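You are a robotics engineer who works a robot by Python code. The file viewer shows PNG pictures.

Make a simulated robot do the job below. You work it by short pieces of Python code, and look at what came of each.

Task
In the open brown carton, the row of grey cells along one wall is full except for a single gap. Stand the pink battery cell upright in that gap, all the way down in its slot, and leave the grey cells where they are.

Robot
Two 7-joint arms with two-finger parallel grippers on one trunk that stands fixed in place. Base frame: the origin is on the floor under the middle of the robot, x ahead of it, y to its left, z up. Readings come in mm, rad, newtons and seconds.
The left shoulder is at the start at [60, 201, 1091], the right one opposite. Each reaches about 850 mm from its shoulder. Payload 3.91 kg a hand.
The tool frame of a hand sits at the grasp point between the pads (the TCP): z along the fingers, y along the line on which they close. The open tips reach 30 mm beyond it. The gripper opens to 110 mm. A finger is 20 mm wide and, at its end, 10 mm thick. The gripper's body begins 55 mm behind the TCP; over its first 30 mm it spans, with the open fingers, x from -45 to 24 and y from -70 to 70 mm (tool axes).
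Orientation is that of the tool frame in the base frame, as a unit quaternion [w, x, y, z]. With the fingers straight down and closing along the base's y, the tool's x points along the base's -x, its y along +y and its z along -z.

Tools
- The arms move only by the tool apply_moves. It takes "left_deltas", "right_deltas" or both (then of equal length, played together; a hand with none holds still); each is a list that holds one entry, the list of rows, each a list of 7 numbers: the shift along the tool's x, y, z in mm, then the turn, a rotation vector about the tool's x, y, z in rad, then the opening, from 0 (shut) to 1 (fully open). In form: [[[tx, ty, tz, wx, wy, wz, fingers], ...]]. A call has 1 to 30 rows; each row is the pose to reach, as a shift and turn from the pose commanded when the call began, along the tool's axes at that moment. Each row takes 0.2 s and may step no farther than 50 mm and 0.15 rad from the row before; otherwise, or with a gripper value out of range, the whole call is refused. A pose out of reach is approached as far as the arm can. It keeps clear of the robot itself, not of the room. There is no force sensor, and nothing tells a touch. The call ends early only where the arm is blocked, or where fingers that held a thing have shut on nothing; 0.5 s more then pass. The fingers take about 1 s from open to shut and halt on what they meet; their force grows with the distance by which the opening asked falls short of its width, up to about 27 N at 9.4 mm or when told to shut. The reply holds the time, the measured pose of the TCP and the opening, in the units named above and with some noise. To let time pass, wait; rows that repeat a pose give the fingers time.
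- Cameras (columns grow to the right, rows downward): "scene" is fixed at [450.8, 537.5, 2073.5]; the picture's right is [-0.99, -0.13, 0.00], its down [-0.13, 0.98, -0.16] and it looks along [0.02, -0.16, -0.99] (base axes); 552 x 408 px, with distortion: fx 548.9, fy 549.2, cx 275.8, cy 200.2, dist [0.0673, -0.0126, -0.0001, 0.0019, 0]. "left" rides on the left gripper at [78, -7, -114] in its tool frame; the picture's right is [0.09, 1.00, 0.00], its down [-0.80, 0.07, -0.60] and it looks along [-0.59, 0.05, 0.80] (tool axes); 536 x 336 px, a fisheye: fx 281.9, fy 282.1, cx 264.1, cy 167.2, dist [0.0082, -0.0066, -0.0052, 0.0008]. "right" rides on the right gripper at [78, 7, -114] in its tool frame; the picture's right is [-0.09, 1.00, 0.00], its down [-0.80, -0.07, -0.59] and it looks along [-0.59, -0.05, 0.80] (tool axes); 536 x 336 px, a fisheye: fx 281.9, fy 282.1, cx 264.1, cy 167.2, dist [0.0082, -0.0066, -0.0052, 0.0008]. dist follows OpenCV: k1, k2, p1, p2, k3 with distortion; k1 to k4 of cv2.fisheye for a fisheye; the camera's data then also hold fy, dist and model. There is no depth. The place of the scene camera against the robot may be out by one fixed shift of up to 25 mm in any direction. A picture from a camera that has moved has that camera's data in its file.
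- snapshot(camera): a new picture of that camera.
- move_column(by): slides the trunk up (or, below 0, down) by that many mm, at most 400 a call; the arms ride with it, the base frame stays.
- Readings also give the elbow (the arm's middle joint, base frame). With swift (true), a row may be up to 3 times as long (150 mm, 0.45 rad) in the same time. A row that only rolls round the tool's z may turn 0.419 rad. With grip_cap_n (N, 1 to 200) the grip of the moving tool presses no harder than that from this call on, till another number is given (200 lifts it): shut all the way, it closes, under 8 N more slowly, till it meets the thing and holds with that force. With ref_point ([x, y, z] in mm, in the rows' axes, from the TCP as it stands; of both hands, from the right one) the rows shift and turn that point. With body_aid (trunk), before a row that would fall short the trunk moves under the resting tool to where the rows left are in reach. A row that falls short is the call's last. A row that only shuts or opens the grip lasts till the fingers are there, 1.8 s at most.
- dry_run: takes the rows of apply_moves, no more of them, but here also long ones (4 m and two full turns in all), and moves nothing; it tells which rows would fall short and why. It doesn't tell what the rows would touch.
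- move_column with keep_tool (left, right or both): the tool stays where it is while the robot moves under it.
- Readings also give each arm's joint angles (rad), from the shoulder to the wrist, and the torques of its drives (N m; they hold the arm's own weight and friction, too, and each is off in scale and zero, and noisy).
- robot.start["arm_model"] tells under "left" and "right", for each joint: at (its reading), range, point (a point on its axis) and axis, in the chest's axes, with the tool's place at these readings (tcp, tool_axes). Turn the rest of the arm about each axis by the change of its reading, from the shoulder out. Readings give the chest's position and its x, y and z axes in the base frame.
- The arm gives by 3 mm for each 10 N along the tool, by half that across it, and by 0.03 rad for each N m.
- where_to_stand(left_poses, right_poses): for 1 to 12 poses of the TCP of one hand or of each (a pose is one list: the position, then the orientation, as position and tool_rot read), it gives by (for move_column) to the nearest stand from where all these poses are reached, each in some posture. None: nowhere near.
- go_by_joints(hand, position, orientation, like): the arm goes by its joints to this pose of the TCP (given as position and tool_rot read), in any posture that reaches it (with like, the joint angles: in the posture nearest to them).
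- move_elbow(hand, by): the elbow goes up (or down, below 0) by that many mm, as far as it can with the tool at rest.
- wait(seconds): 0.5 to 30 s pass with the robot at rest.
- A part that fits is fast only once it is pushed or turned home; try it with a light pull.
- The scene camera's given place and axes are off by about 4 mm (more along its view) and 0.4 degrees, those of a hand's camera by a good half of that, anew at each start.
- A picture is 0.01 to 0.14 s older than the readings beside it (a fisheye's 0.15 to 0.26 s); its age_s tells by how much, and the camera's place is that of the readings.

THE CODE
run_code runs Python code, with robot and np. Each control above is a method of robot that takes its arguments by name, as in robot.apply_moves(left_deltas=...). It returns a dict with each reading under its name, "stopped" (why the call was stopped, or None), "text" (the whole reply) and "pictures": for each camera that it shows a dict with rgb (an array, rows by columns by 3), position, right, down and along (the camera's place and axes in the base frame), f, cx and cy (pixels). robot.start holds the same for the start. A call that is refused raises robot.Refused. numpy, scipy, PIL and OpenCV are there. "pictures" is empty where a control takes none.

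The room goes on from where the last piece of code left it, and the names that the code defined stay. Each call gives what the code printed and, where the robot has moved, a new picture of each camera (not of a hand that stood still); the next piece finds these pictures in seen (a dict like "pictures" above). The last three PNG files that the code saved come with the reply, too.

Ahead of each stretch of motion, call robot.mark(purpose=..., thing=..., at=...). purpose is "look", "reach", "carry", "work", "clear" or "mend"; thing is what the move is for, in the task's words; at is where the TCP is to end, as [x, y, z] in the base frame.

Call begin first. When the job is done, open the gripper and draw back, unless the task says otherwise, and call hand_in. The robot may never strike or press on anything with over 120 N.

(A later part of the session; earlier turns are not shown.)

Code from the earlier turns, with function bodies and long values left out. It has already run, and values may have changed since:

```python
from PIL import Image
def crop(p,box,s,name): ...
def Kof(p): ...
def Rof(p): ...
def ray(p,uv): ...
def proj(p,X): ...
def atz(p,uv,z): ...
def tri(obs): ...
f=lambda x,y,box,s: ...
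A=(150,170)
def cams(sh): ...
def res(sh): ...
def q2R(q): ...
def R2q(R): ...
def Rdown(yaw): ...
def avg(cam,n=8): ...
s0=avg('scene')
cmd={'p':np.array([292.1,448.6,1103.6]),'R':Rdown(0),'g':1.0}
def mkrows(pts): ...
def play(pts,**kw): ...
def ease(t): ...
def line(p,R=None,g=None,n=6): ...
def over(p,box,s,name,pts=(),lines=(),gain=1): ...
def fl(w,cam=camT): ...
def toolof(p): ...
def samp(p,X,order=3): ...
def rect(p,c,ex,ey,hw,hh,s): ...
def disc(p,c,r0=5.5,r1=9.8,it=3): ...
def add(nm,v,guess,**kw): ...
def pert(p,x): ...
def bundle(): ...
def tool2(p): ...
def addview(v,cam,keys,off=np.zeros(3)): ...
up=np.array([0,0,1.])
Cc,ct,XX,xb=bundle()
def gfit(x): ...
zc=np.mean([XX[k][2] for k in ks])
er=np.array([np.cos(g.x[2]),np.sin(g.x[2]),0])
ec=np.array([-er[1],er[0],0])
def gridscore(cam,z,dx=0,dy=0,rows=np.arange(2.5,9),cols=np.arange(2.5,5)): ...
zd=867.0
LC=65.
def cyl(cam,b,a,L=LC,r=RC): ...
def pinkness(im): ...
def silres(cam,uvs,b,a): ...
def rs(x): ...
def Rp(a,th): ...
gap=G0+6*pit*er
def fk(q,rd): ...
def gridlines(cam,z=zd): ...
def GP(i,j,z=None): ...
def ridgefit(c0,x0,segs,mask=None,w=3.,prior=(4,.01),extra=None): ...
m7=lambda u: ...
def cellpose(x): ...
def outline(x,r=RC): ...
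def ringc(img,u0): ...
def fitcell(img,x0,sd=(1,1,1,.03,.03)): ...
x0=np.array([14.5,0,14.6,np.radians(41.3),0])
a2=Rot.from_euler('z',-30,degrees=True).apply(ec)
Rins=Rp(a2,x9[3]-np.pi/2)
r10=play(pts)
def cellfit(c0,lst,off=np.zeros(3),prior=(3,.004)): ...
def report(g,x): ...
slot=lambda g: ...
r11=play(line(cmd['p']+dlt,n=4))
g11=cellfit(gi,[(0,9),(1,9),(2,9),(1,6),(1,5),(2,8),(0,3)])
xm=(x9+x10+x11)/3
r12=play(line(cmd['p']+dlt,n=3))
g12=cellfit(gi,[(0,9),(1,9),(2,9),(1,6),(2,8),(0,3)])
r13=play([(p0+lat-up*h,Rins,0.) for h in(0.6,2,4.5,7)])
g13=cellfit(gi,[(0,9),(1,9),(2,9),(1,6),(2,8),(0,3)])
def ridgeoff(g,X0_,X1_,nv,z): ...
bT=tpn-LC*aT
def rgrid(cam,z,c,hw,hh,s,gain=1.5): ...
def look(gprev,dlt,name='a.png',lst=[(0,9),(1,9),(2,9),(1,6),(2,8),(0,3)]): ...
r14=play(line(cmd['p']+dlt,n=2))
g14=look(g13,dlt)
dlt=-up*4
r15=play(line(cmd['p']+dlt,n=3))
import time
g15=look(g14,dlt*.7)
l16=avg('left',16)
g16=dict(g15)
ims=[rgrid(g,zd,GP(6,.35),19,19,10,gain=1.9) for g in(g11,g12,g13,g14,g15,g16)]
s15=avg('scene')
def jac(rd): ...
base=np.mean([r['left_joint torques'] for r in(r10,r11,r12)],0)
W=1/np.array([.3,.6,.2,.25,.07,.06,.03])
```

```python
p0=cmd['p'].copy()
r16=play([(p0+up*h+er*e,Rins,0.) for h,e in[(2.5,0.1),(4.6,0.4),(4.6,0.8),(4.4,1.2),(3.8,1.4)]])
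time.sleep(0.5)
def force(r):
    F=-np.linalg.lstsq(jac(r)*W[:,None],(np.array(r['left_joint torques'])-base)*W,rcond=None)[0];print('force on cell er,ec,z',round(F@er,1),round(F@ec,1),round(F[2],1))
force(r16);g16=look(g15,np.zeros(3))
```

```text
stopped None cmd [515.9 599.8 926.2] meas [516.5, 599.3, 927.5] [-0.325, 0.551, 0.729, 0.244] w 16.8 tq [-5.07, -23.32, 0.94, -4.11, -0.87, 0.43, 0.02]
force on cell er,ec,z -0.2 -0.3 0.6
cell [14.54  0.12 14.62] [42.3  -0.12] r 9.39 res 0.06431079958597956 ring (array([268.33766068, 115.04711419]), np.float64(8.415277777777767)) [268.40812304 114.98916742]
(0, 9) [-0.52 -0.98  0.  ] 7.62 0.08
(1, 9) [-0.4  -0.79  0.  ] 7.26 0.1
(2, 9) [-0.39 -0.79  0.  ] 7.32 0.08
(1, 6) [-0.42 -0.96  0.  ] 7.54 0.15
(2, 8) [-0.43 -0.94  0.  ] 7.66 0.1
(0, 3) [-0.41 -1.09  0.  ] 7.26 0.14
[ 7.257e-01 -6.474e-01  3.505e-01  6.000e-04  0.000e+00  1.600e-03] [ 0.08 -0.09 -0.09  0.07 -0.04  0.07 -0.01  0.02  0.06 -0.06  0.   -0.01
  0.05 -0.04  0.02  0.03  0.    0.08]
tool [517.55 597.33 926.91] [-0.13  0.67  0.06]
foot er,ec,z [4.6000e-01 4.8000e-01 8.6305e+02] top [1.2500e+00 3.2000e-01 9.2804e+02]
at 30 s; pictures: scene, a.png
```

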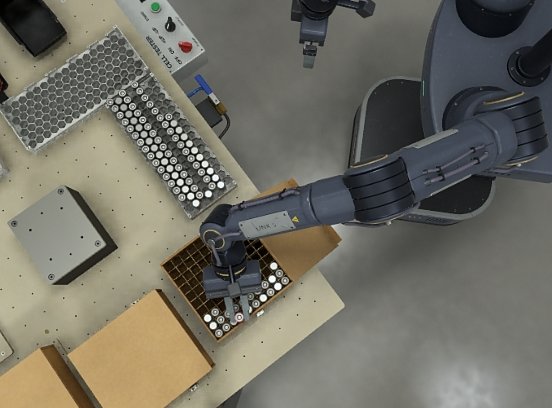

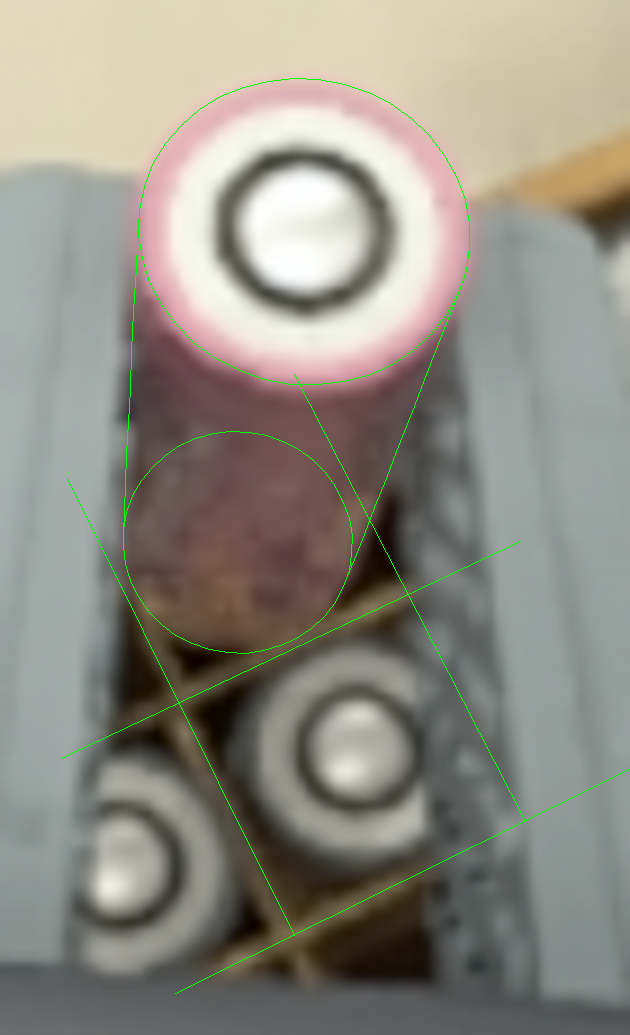

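```python
p0=cmd['p'].copy()
r17=play([(p0-up*h+er*e,Rins,0.) for h,e in[(.6,0),(1.2,-.2),(1.6,-.5),(2.2,-.7),(3.2,-.7)]])
time.sleep(0.5)
force(r17);g17=look(g16,-up*1.5)
```

```text
stopped None cmd [515.5 599.3 923. ] meas [516.0, 598.3, 923.6] [-0.325, 0.551, 0.728, 0.244] w 16.8 tq [-5.56, -22.46, 0.94, -4.11, -0.88, 0.5, 0.01]
force on cell er,ec,z 0.2 -0.1 0.1
cell [14.6   0.11 14.61] [42.13 -0.4 ] r 9.35 res 0.05327825354642769 ring (array([268.32687086, 115.03950886]), np.float64(8.41249999999999)) [268.39570065 114.86958981]
(0, 9) [0.77 0.45 0.  ] 7.66 0.1
(1, 9) [1.04 0.38 0.  ] 7.32 0.12
(2, 9) [1.14 0.28 0.  ] 7.39 0.12
(1, 6) [0.59 0.05 0.  ] 7.51 0.17
(2, 8) [0.99 0.18 0.  ] 7.64 0.07
(0, 3) [ 0.15 -0.34  0.  ] 7.43 0.13
[-4.7770e-01 -6.8900e-02  1.6752e+00  7.0000e-04 -2.0000e-04  7.0000e-04] [ 0.1  -0.03 -0.08 -0.06 -0.04 -0.02  0.02  0.1  -0.    0.05  0.01 -0.04
 -0.03 -0.    0.11  0.03 -0.01  0.03]
tool [517.   597.66 923.78] [-0.1   0.7   0.03]
foot er,ec,z [3.3000e-01 1.1400e+00 8.5993e+02] top [  1.11   0.93 924.93]
at 32 s; pictures: scene, left, a.png
```

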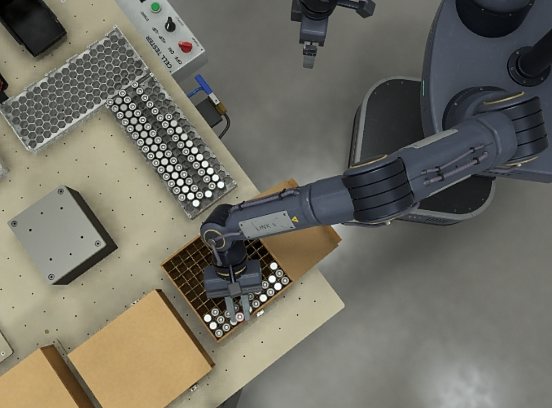

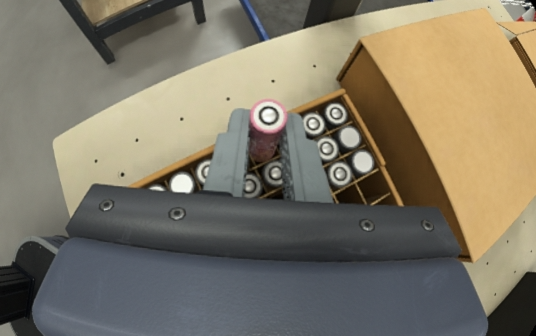

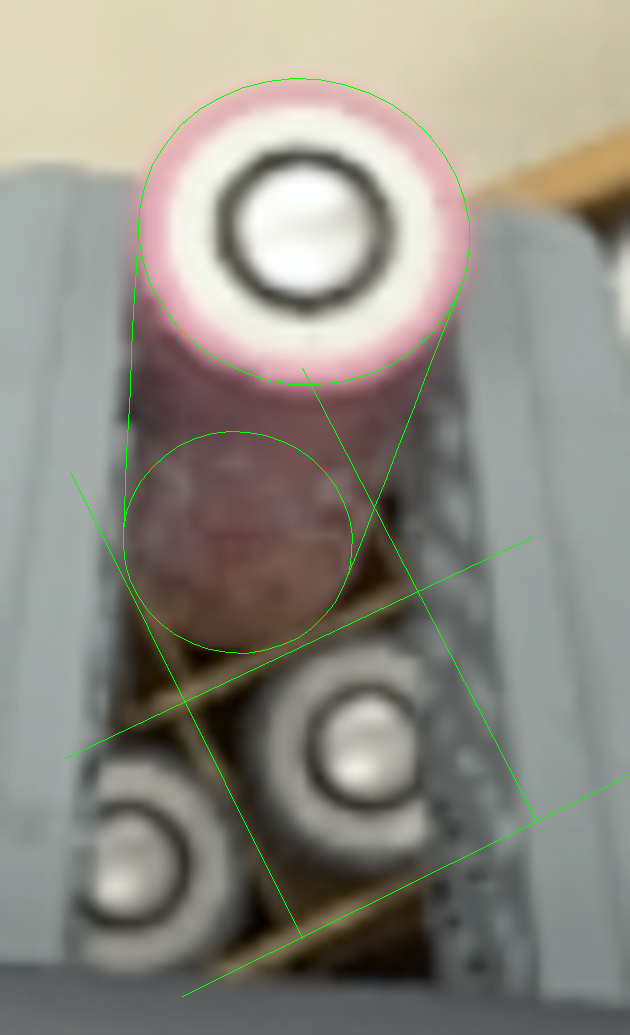

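```python
dlt=-up*21-0.15*er-0.3*ec
r18=play(line(cmd['p']+dlt,n=7))
time.sleep(0.5)
force(r18);g18=look(g17,dlt,lst=[(0,9),(1,9),(2,9),(1,6),(2,8)])
t18,R18=tool2(g18);print([(t18+R18@[-10,s,30]).round(1) for s in(-19,19)])
```

```text
stopped None cmd [515.6 599.  902. ] meas [517.0, 598.2, 901.8] [-0.327, 0.55, 0.729, 0.244] w 16.8 tq [-5.47, -22.31, 0.98, -4.13, -0.89, 0.36, 0.0]
force on cell er,ec,z -0.3 -0.1 0.7
cell [14.58  0.2  14.62] [41.82  0.87] r 9.4 res 0.14603020526947097 ring (array([268.3306185 , 115.04445393]), np.float64(8.405555555555544)) [268.5841869  114.92365905]
(0, 9) [-0.03  0.34  0.  ] 7.63 0.08
(1, 9) [-0.    0.41  0.  ] 7.28 0.09
(2, 9) [0.05 0.36 0.  ] 7.23 0.08
(1, 6) [0.32 0.63 0.  ] 7.89 0.15
(2, 8) [-0.1   0.25  0.  ] 7.56 0.08
[-4.773e-01  2.989e-01 -8.008e-01 -8.000e-04  5.000e-04 -2.000e-04] [ 0.13  0.11  0.01  0.1  -0.12 -0.1  -0.26  0.07  0.24 -0.25 -0.03  0.02
 -0.05 -0.04  0.02 -0.01]
tool [516.87 596.67 903.46] [-0.13  0.66  0.03]
foot er,ec,z [-4.7000e-01  4.8000e-01  8.3959e+02] top [3.1000e-01 3.4000e-01 9.0459e+02]
[array([494. , 606.5, 876.2]), array([530.5, 616.9, 875.8])]
at 33 s; pictures: scene, left, a.png
```

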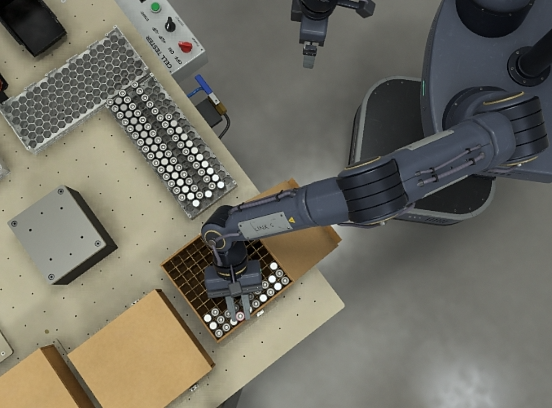

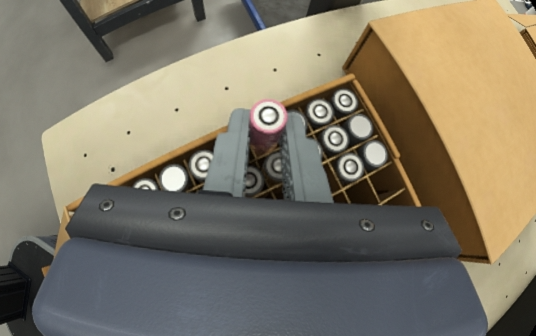

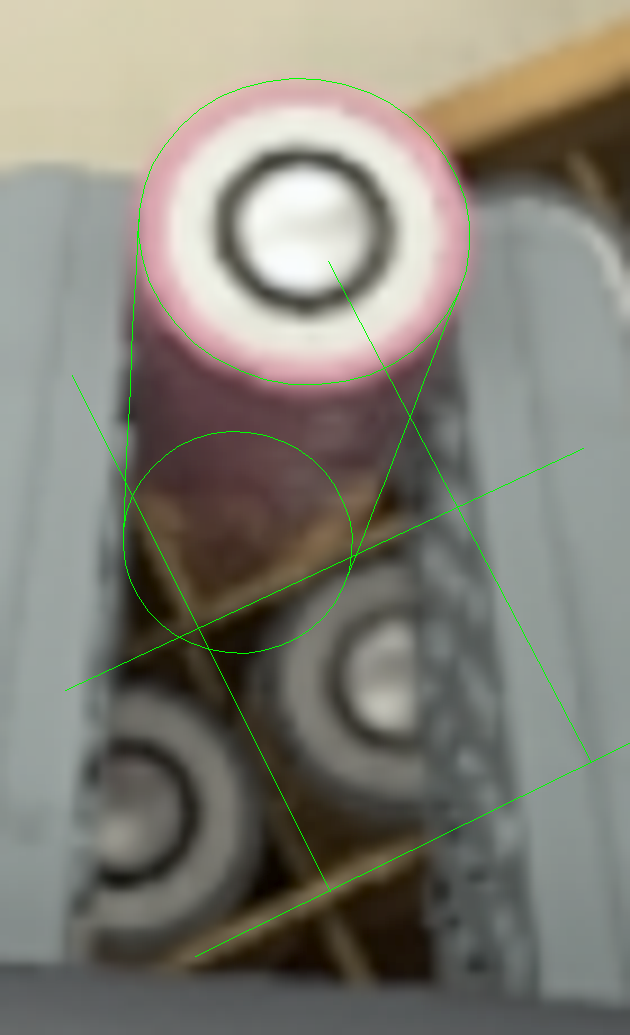

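```python
robot.mark(purpose='clear',thing='pink battery cell',at=[float(v) for v in cmd['p']])
r19=play([(cmd['p'],Rins,24/110)])
time.sleep(1.0)
l19=avg('left');gi=dict(g18);gi['rgb']=l19['rgb']
g19=cellfit(gi,[(0,9),(1,9),(2,9),(0,8),(1,8),(2,8),(0,3),(0,4)])
over(l19,(200,70,340,205),8,'a.png',lines=[cyl(g19,gap-up*LC,up)[1]],pts=[proj(g19,gap+up*h) for h in(0,5,10)],gain=1.3)
s19=avg('scene');crop(s19,(200,280,270,345),12,'b.png')
```

```text
stopped None cmd [515.6 599.  902. ] meas [516.7, 598.6, 901.3] [-0.326, 0.551, 0.728, 0.244] w 24.0 tq [-5.66, -22.97, 0.96, -3.93, -0.82, 0.45, 0.0]
(0, 9) [-0.03  0.81  0.  ] 7.97 0.87
(1, 9) [-3.15  0.64  0.  ] 7.61 0.32
(2, 9) [-3.63  0.96  0.  ] 7.37 0.14
(0, 8) [-0.06  0.22  0.  ] 7.71 1.05
(1, 8) [-0.89 -1.4   0.  ] 7.14 0.56
(2, 8) [-0.3  -0.94  0.  ] 7.26 0.73
(0, 3) [-3.99 -1.85  0.  ] 7.38 0.09
(0, 4) [ 0.35 -0.12  0.  ] 7.42 0.79
[ 8.9610e-01 -4.1160e-01  1.7569e+00 -1.7000e-03  2.2000e-03  2.3000e-03] [-1.52  0.34  3.03  2.16  3.69  3.15 -1.57 -0.2   0.52 -1.77 -0.33 -1.23
  4.1   0.02 -3.23 -0.03  0.06 -0.03  0.12 -0.08  0.11  0.12]
at 34 s; pictures: scene, left, a.png, b.png
```

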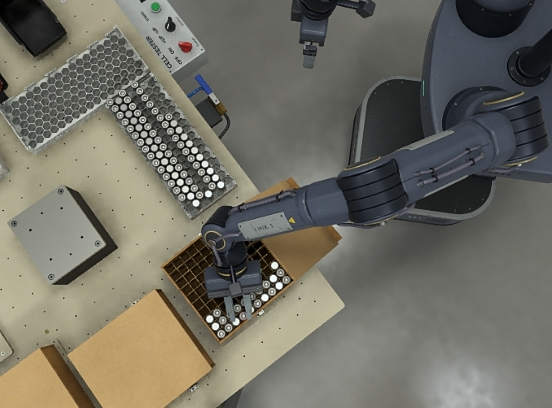

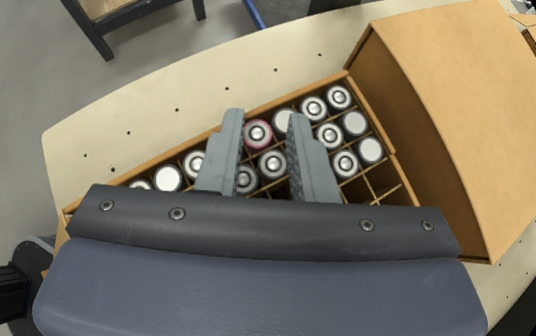

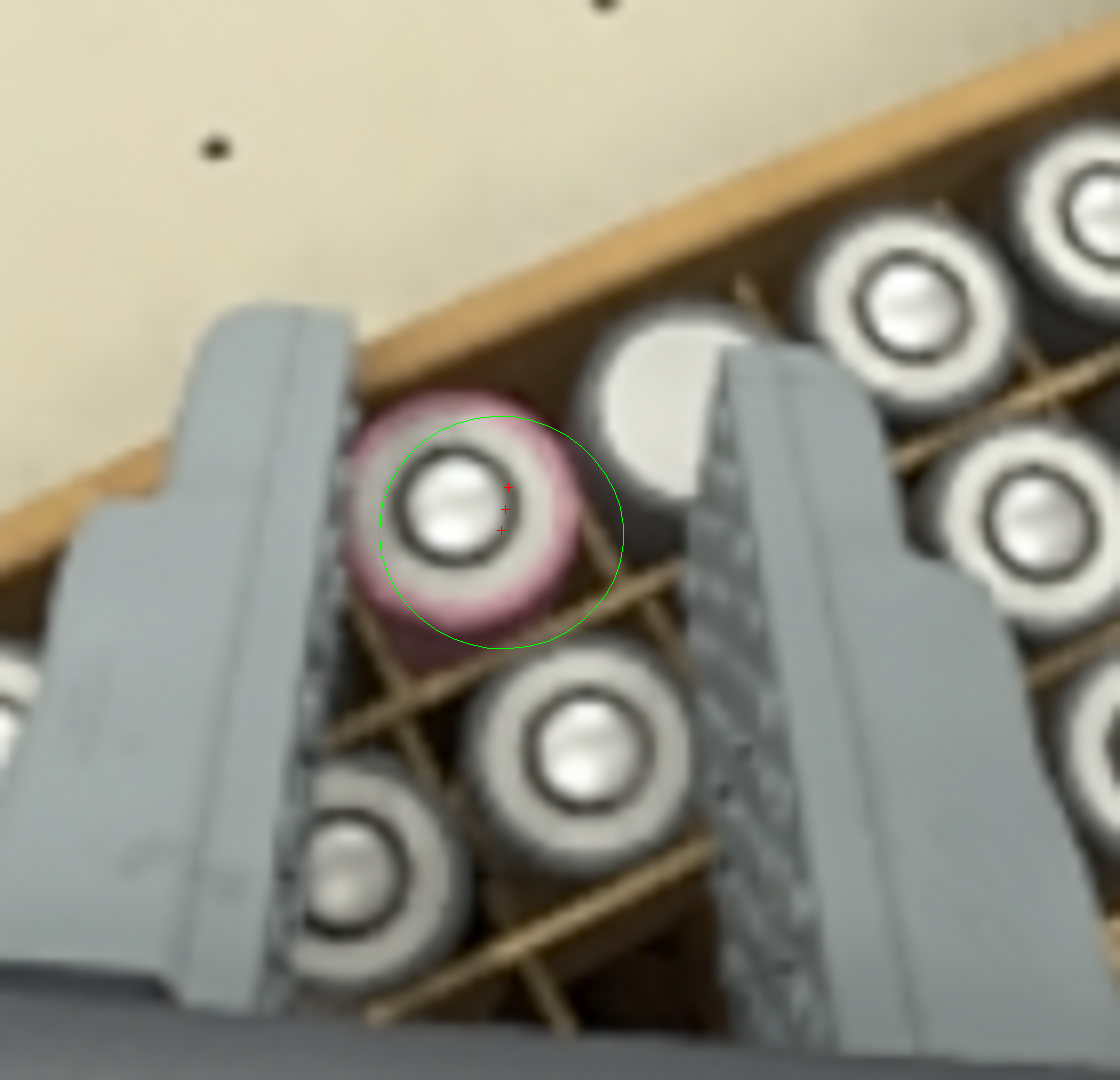

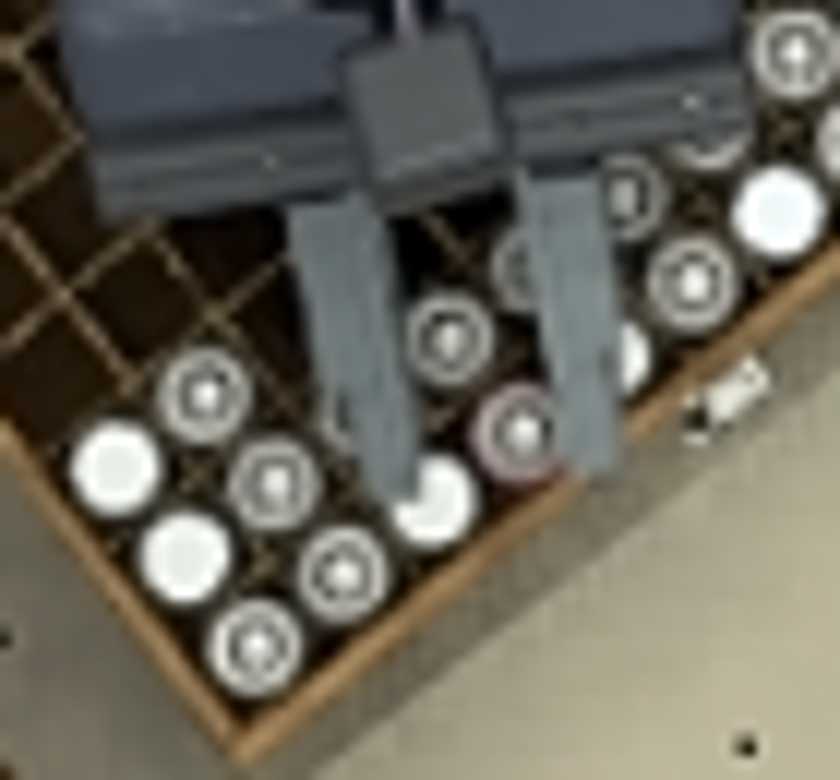

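```python
gi=dict(g18);gi['rgb']=l19['rgb']
sS=dict(Cc['s']);sS['rgb']=s19['rgb']
def ring3(cam,c,rr=np.arange(2.8,5.8,.03)):
    c=np.array(c,float);an=np.linspace(0,2*np.pi,48,endpoint=False)
    for k in range(5):
        X=c+np.stack([np.cos(an)[:,None]*rr,np.sin(an)[:,None]*rr,0*an[:,None]*rr],-1);e=rr[samp(cam,X).mean(-1).argmin(1)]
        c[:2]+=2*np.array([(np.cos(an)*e).mean(),(np.sin(an)*e).mean()])
    return c,e.mean()
pairs={'pink':((457,507),(522,431),(6,0)),'1,6':((587,750),(450,338),(6,1)),'0,8':((913,307),(343,572),(8,0)),'1,8':((1042,524),(273,482),(8,1))}
for k,(a,b,ij) in pairs.items():
    c,rad=ring3(gi,atz(gi,f(*a,(200,70),8),zc));cs,_=ring3(sS,atz(sS,f(*b,(200,280),12),zc))
    X,e=tri([(gi,proj(gi,c)),(sS,proj(sS,cs))]);d=c-GP(*ij,zc);d2=cs-GP(*ij,zc)
    print(k,'ring r',round(rad,3),'hand off',round(d@er,2),round(d@ec,2),'scene off',round(d2@er,2),round(d2@ec,2),X.round(1))
force(r19)
a=np.hstack([s0['rgb'][170:350,150:350],s19['rgb'][170:350,150:350]]);crop(a,(0,0,400,180),3,'a.png')
```

```text
pink ring r 4.335 hand off -3.41 3.79 scene off -3.27 4.24 [506.1 616.8 870.5]
1,6 ring r 4.35 hand off -2.88 2.46 scene off -2.67 2.97 [521.8 602.6 869.4]
0,8 ring r 4.319 hand off -3.0 3.54 scene off -3.06 3.82 [534.1 645.1 871.7]
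1,8 ring r 4.279 hand off -2.63 3.34 scene off -2.83 3.84 [548.7 631.4 871.8]
force on cell er,ec,z 0.3 0.1 0.3
at 34 s; pictures: a.png
```

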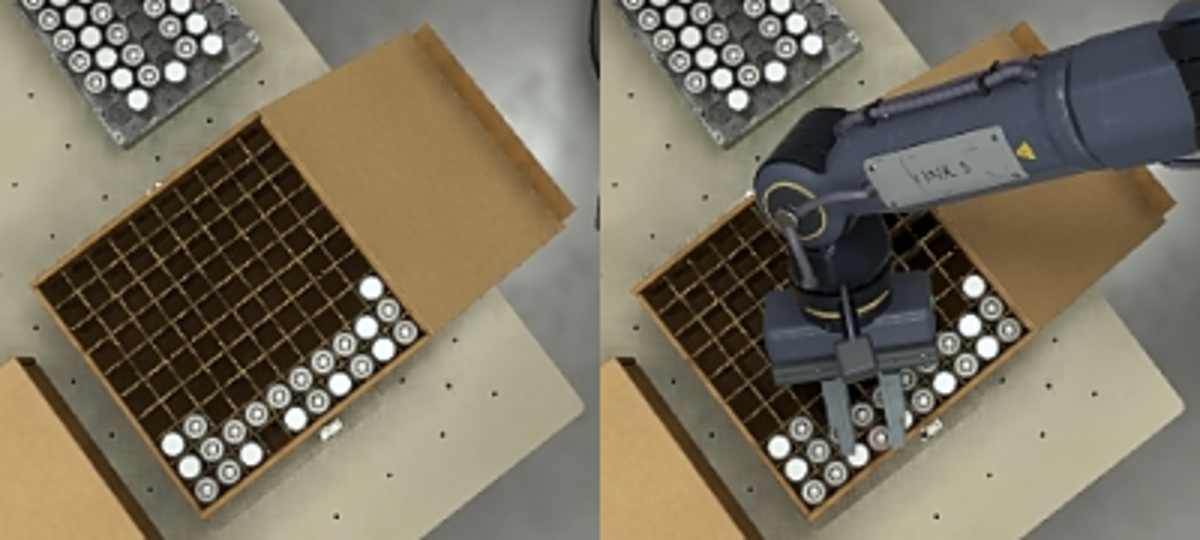

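```python
p0=cmd['p'].copy();end=p0+up*120-a2*70;n=9;pts=[]
for i in range(1,n+1):
    s=ease(i/n);pts.append((p0+up*120*s-a2*70*s*s,Rins,24/110+(1-24/110)*max(0,(s-.3)/.7)))
robot.mark(purpose='clear',thing='pink battery cell',at=[float(v) for v in end])
r20=play([(p,R,min(g,1.)) for p,R,g in pts]);time.sleep(0.5)
l20=avg('left');s20=avg('scene')
crop(s20,(150,170,350,350),5,'a.png');crop(l20,(180,50,360,170),6,'b.png');crop(avg('right'),(400,0,536,240),4,'c.png')
```

```text
stopped None cmd [ 534.8  531.7 1022. ] meas [535.3, 531.2, 1021.1] [-0.326, 0.549, 0.73, 0.245] w 109.6 tq [-5.25, -20.99, 1.27, -3.93, -0.99, 0.38, 0.03]
at 36 s; pictures: scene, left, a.png, b.png, c.png
```

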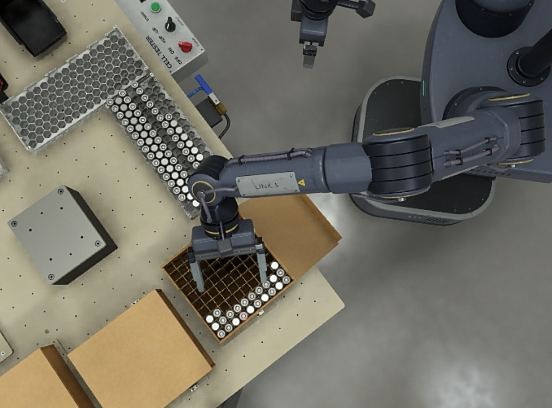

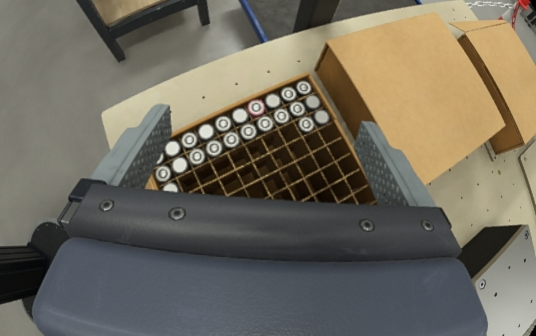

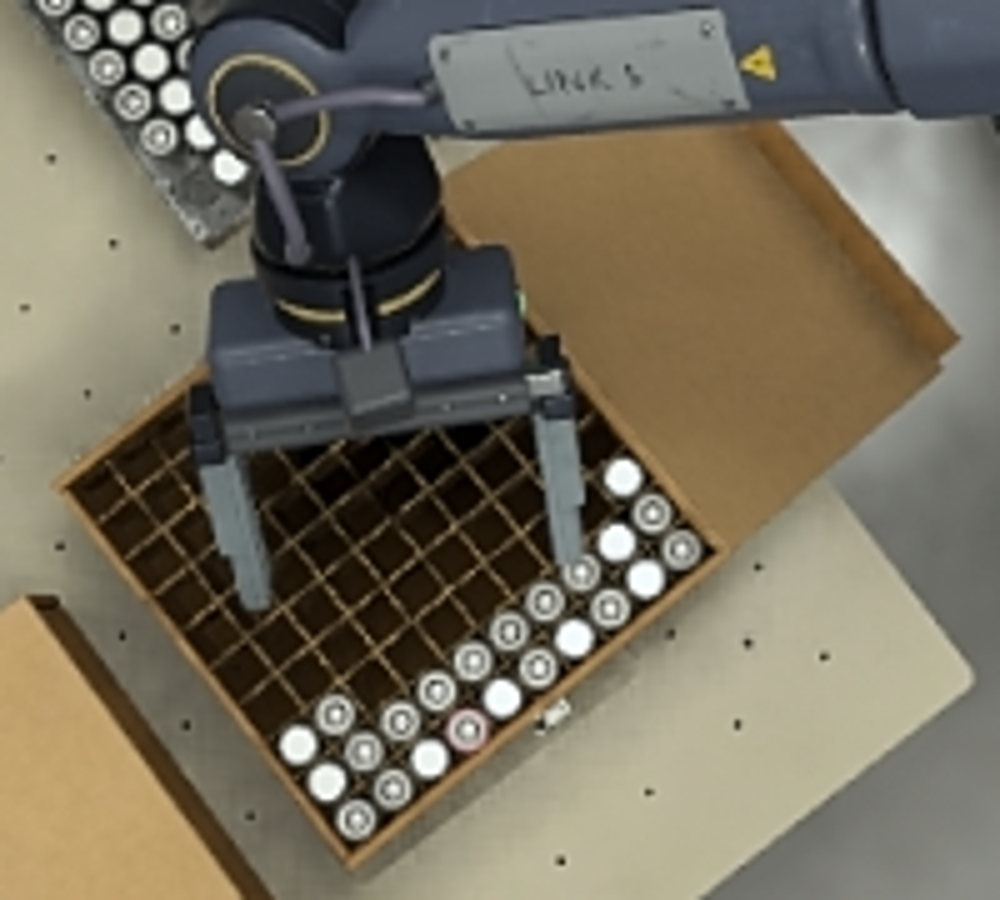

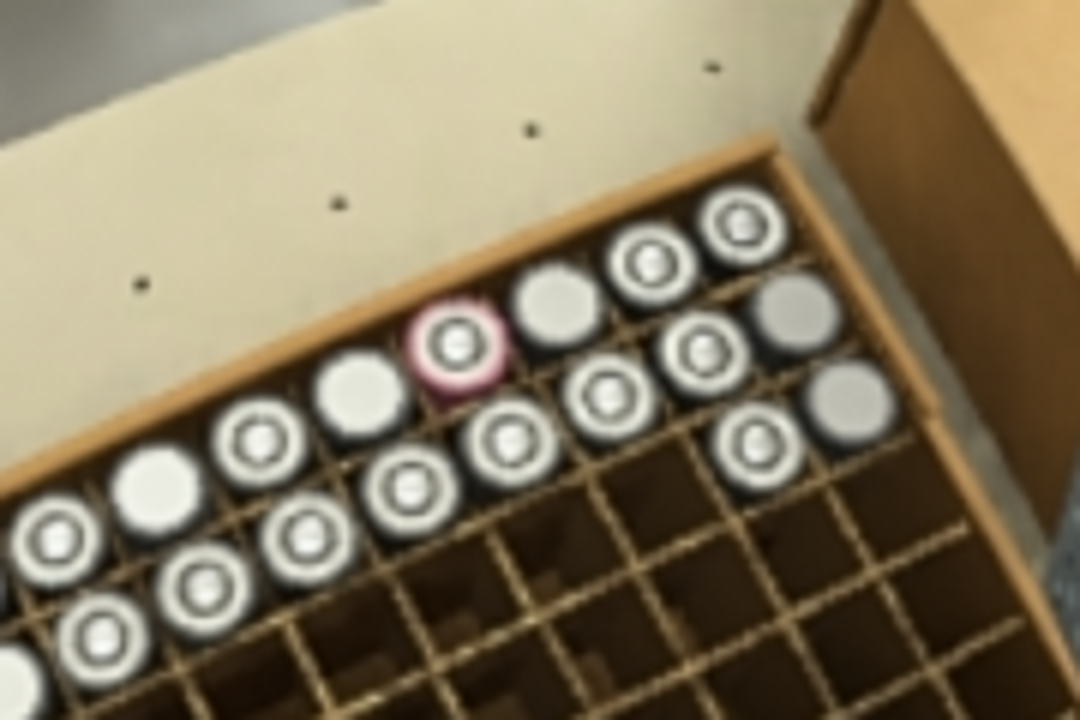

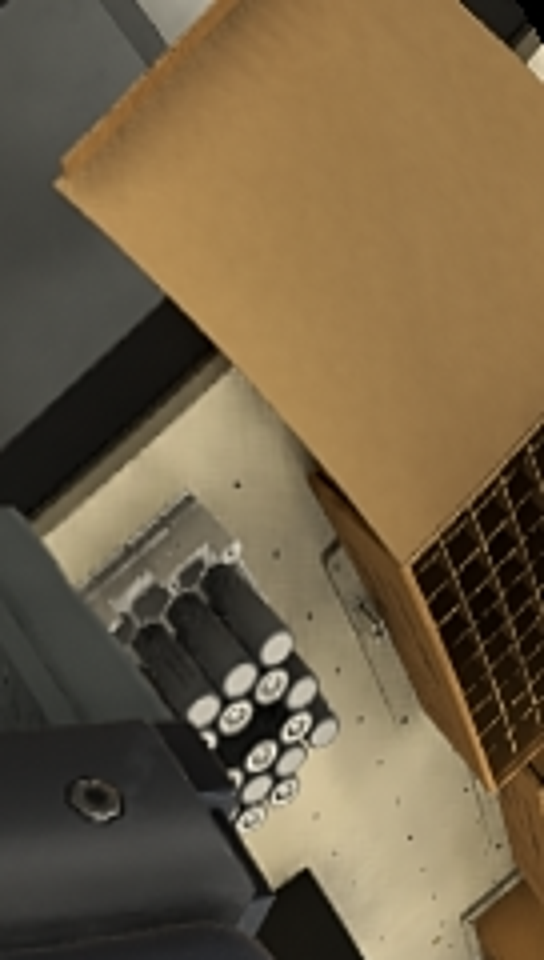

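```python
c20=pert(l20,xb[12:18]);sS['rgb']=s20['rgb']
for k,a,b in[('pink',(457,344),(467,731)),('0,4',(258,441),(538,667)),('0,8',(651,264),(393,790)),('1,6',(511,441),(436,691)),('1,5',(410,489),(473,661)),('1,7',(608,396),(400,721))]:
    c,rad=ring3(c20,atz(c20,f(*a,(180,50),6),zc));cs,_=ring3(sS,atz(sS,f(*b,A,5),zc))
    print(k,round(rad,2),tri([(c20,proj(c20,c)),(sS,proj(sS,cs))])[0].round(1))
```

```text
pink 4.25 [505.3 616.1 874.3]
0,4 4.13 [479.4 586.1 875.3]
0,8 4.22 [533.  644.8 873.4]
1,6 4.22 [520.7 602.  874.5]
1,5 4.21 [507.2 587.3 875.2]
1,7 4.17 [534.  617.  872.9]
at 36 s; pictures: none, as the robot has not moved
```

Request:
hand_in()

```text
Handed in.
```

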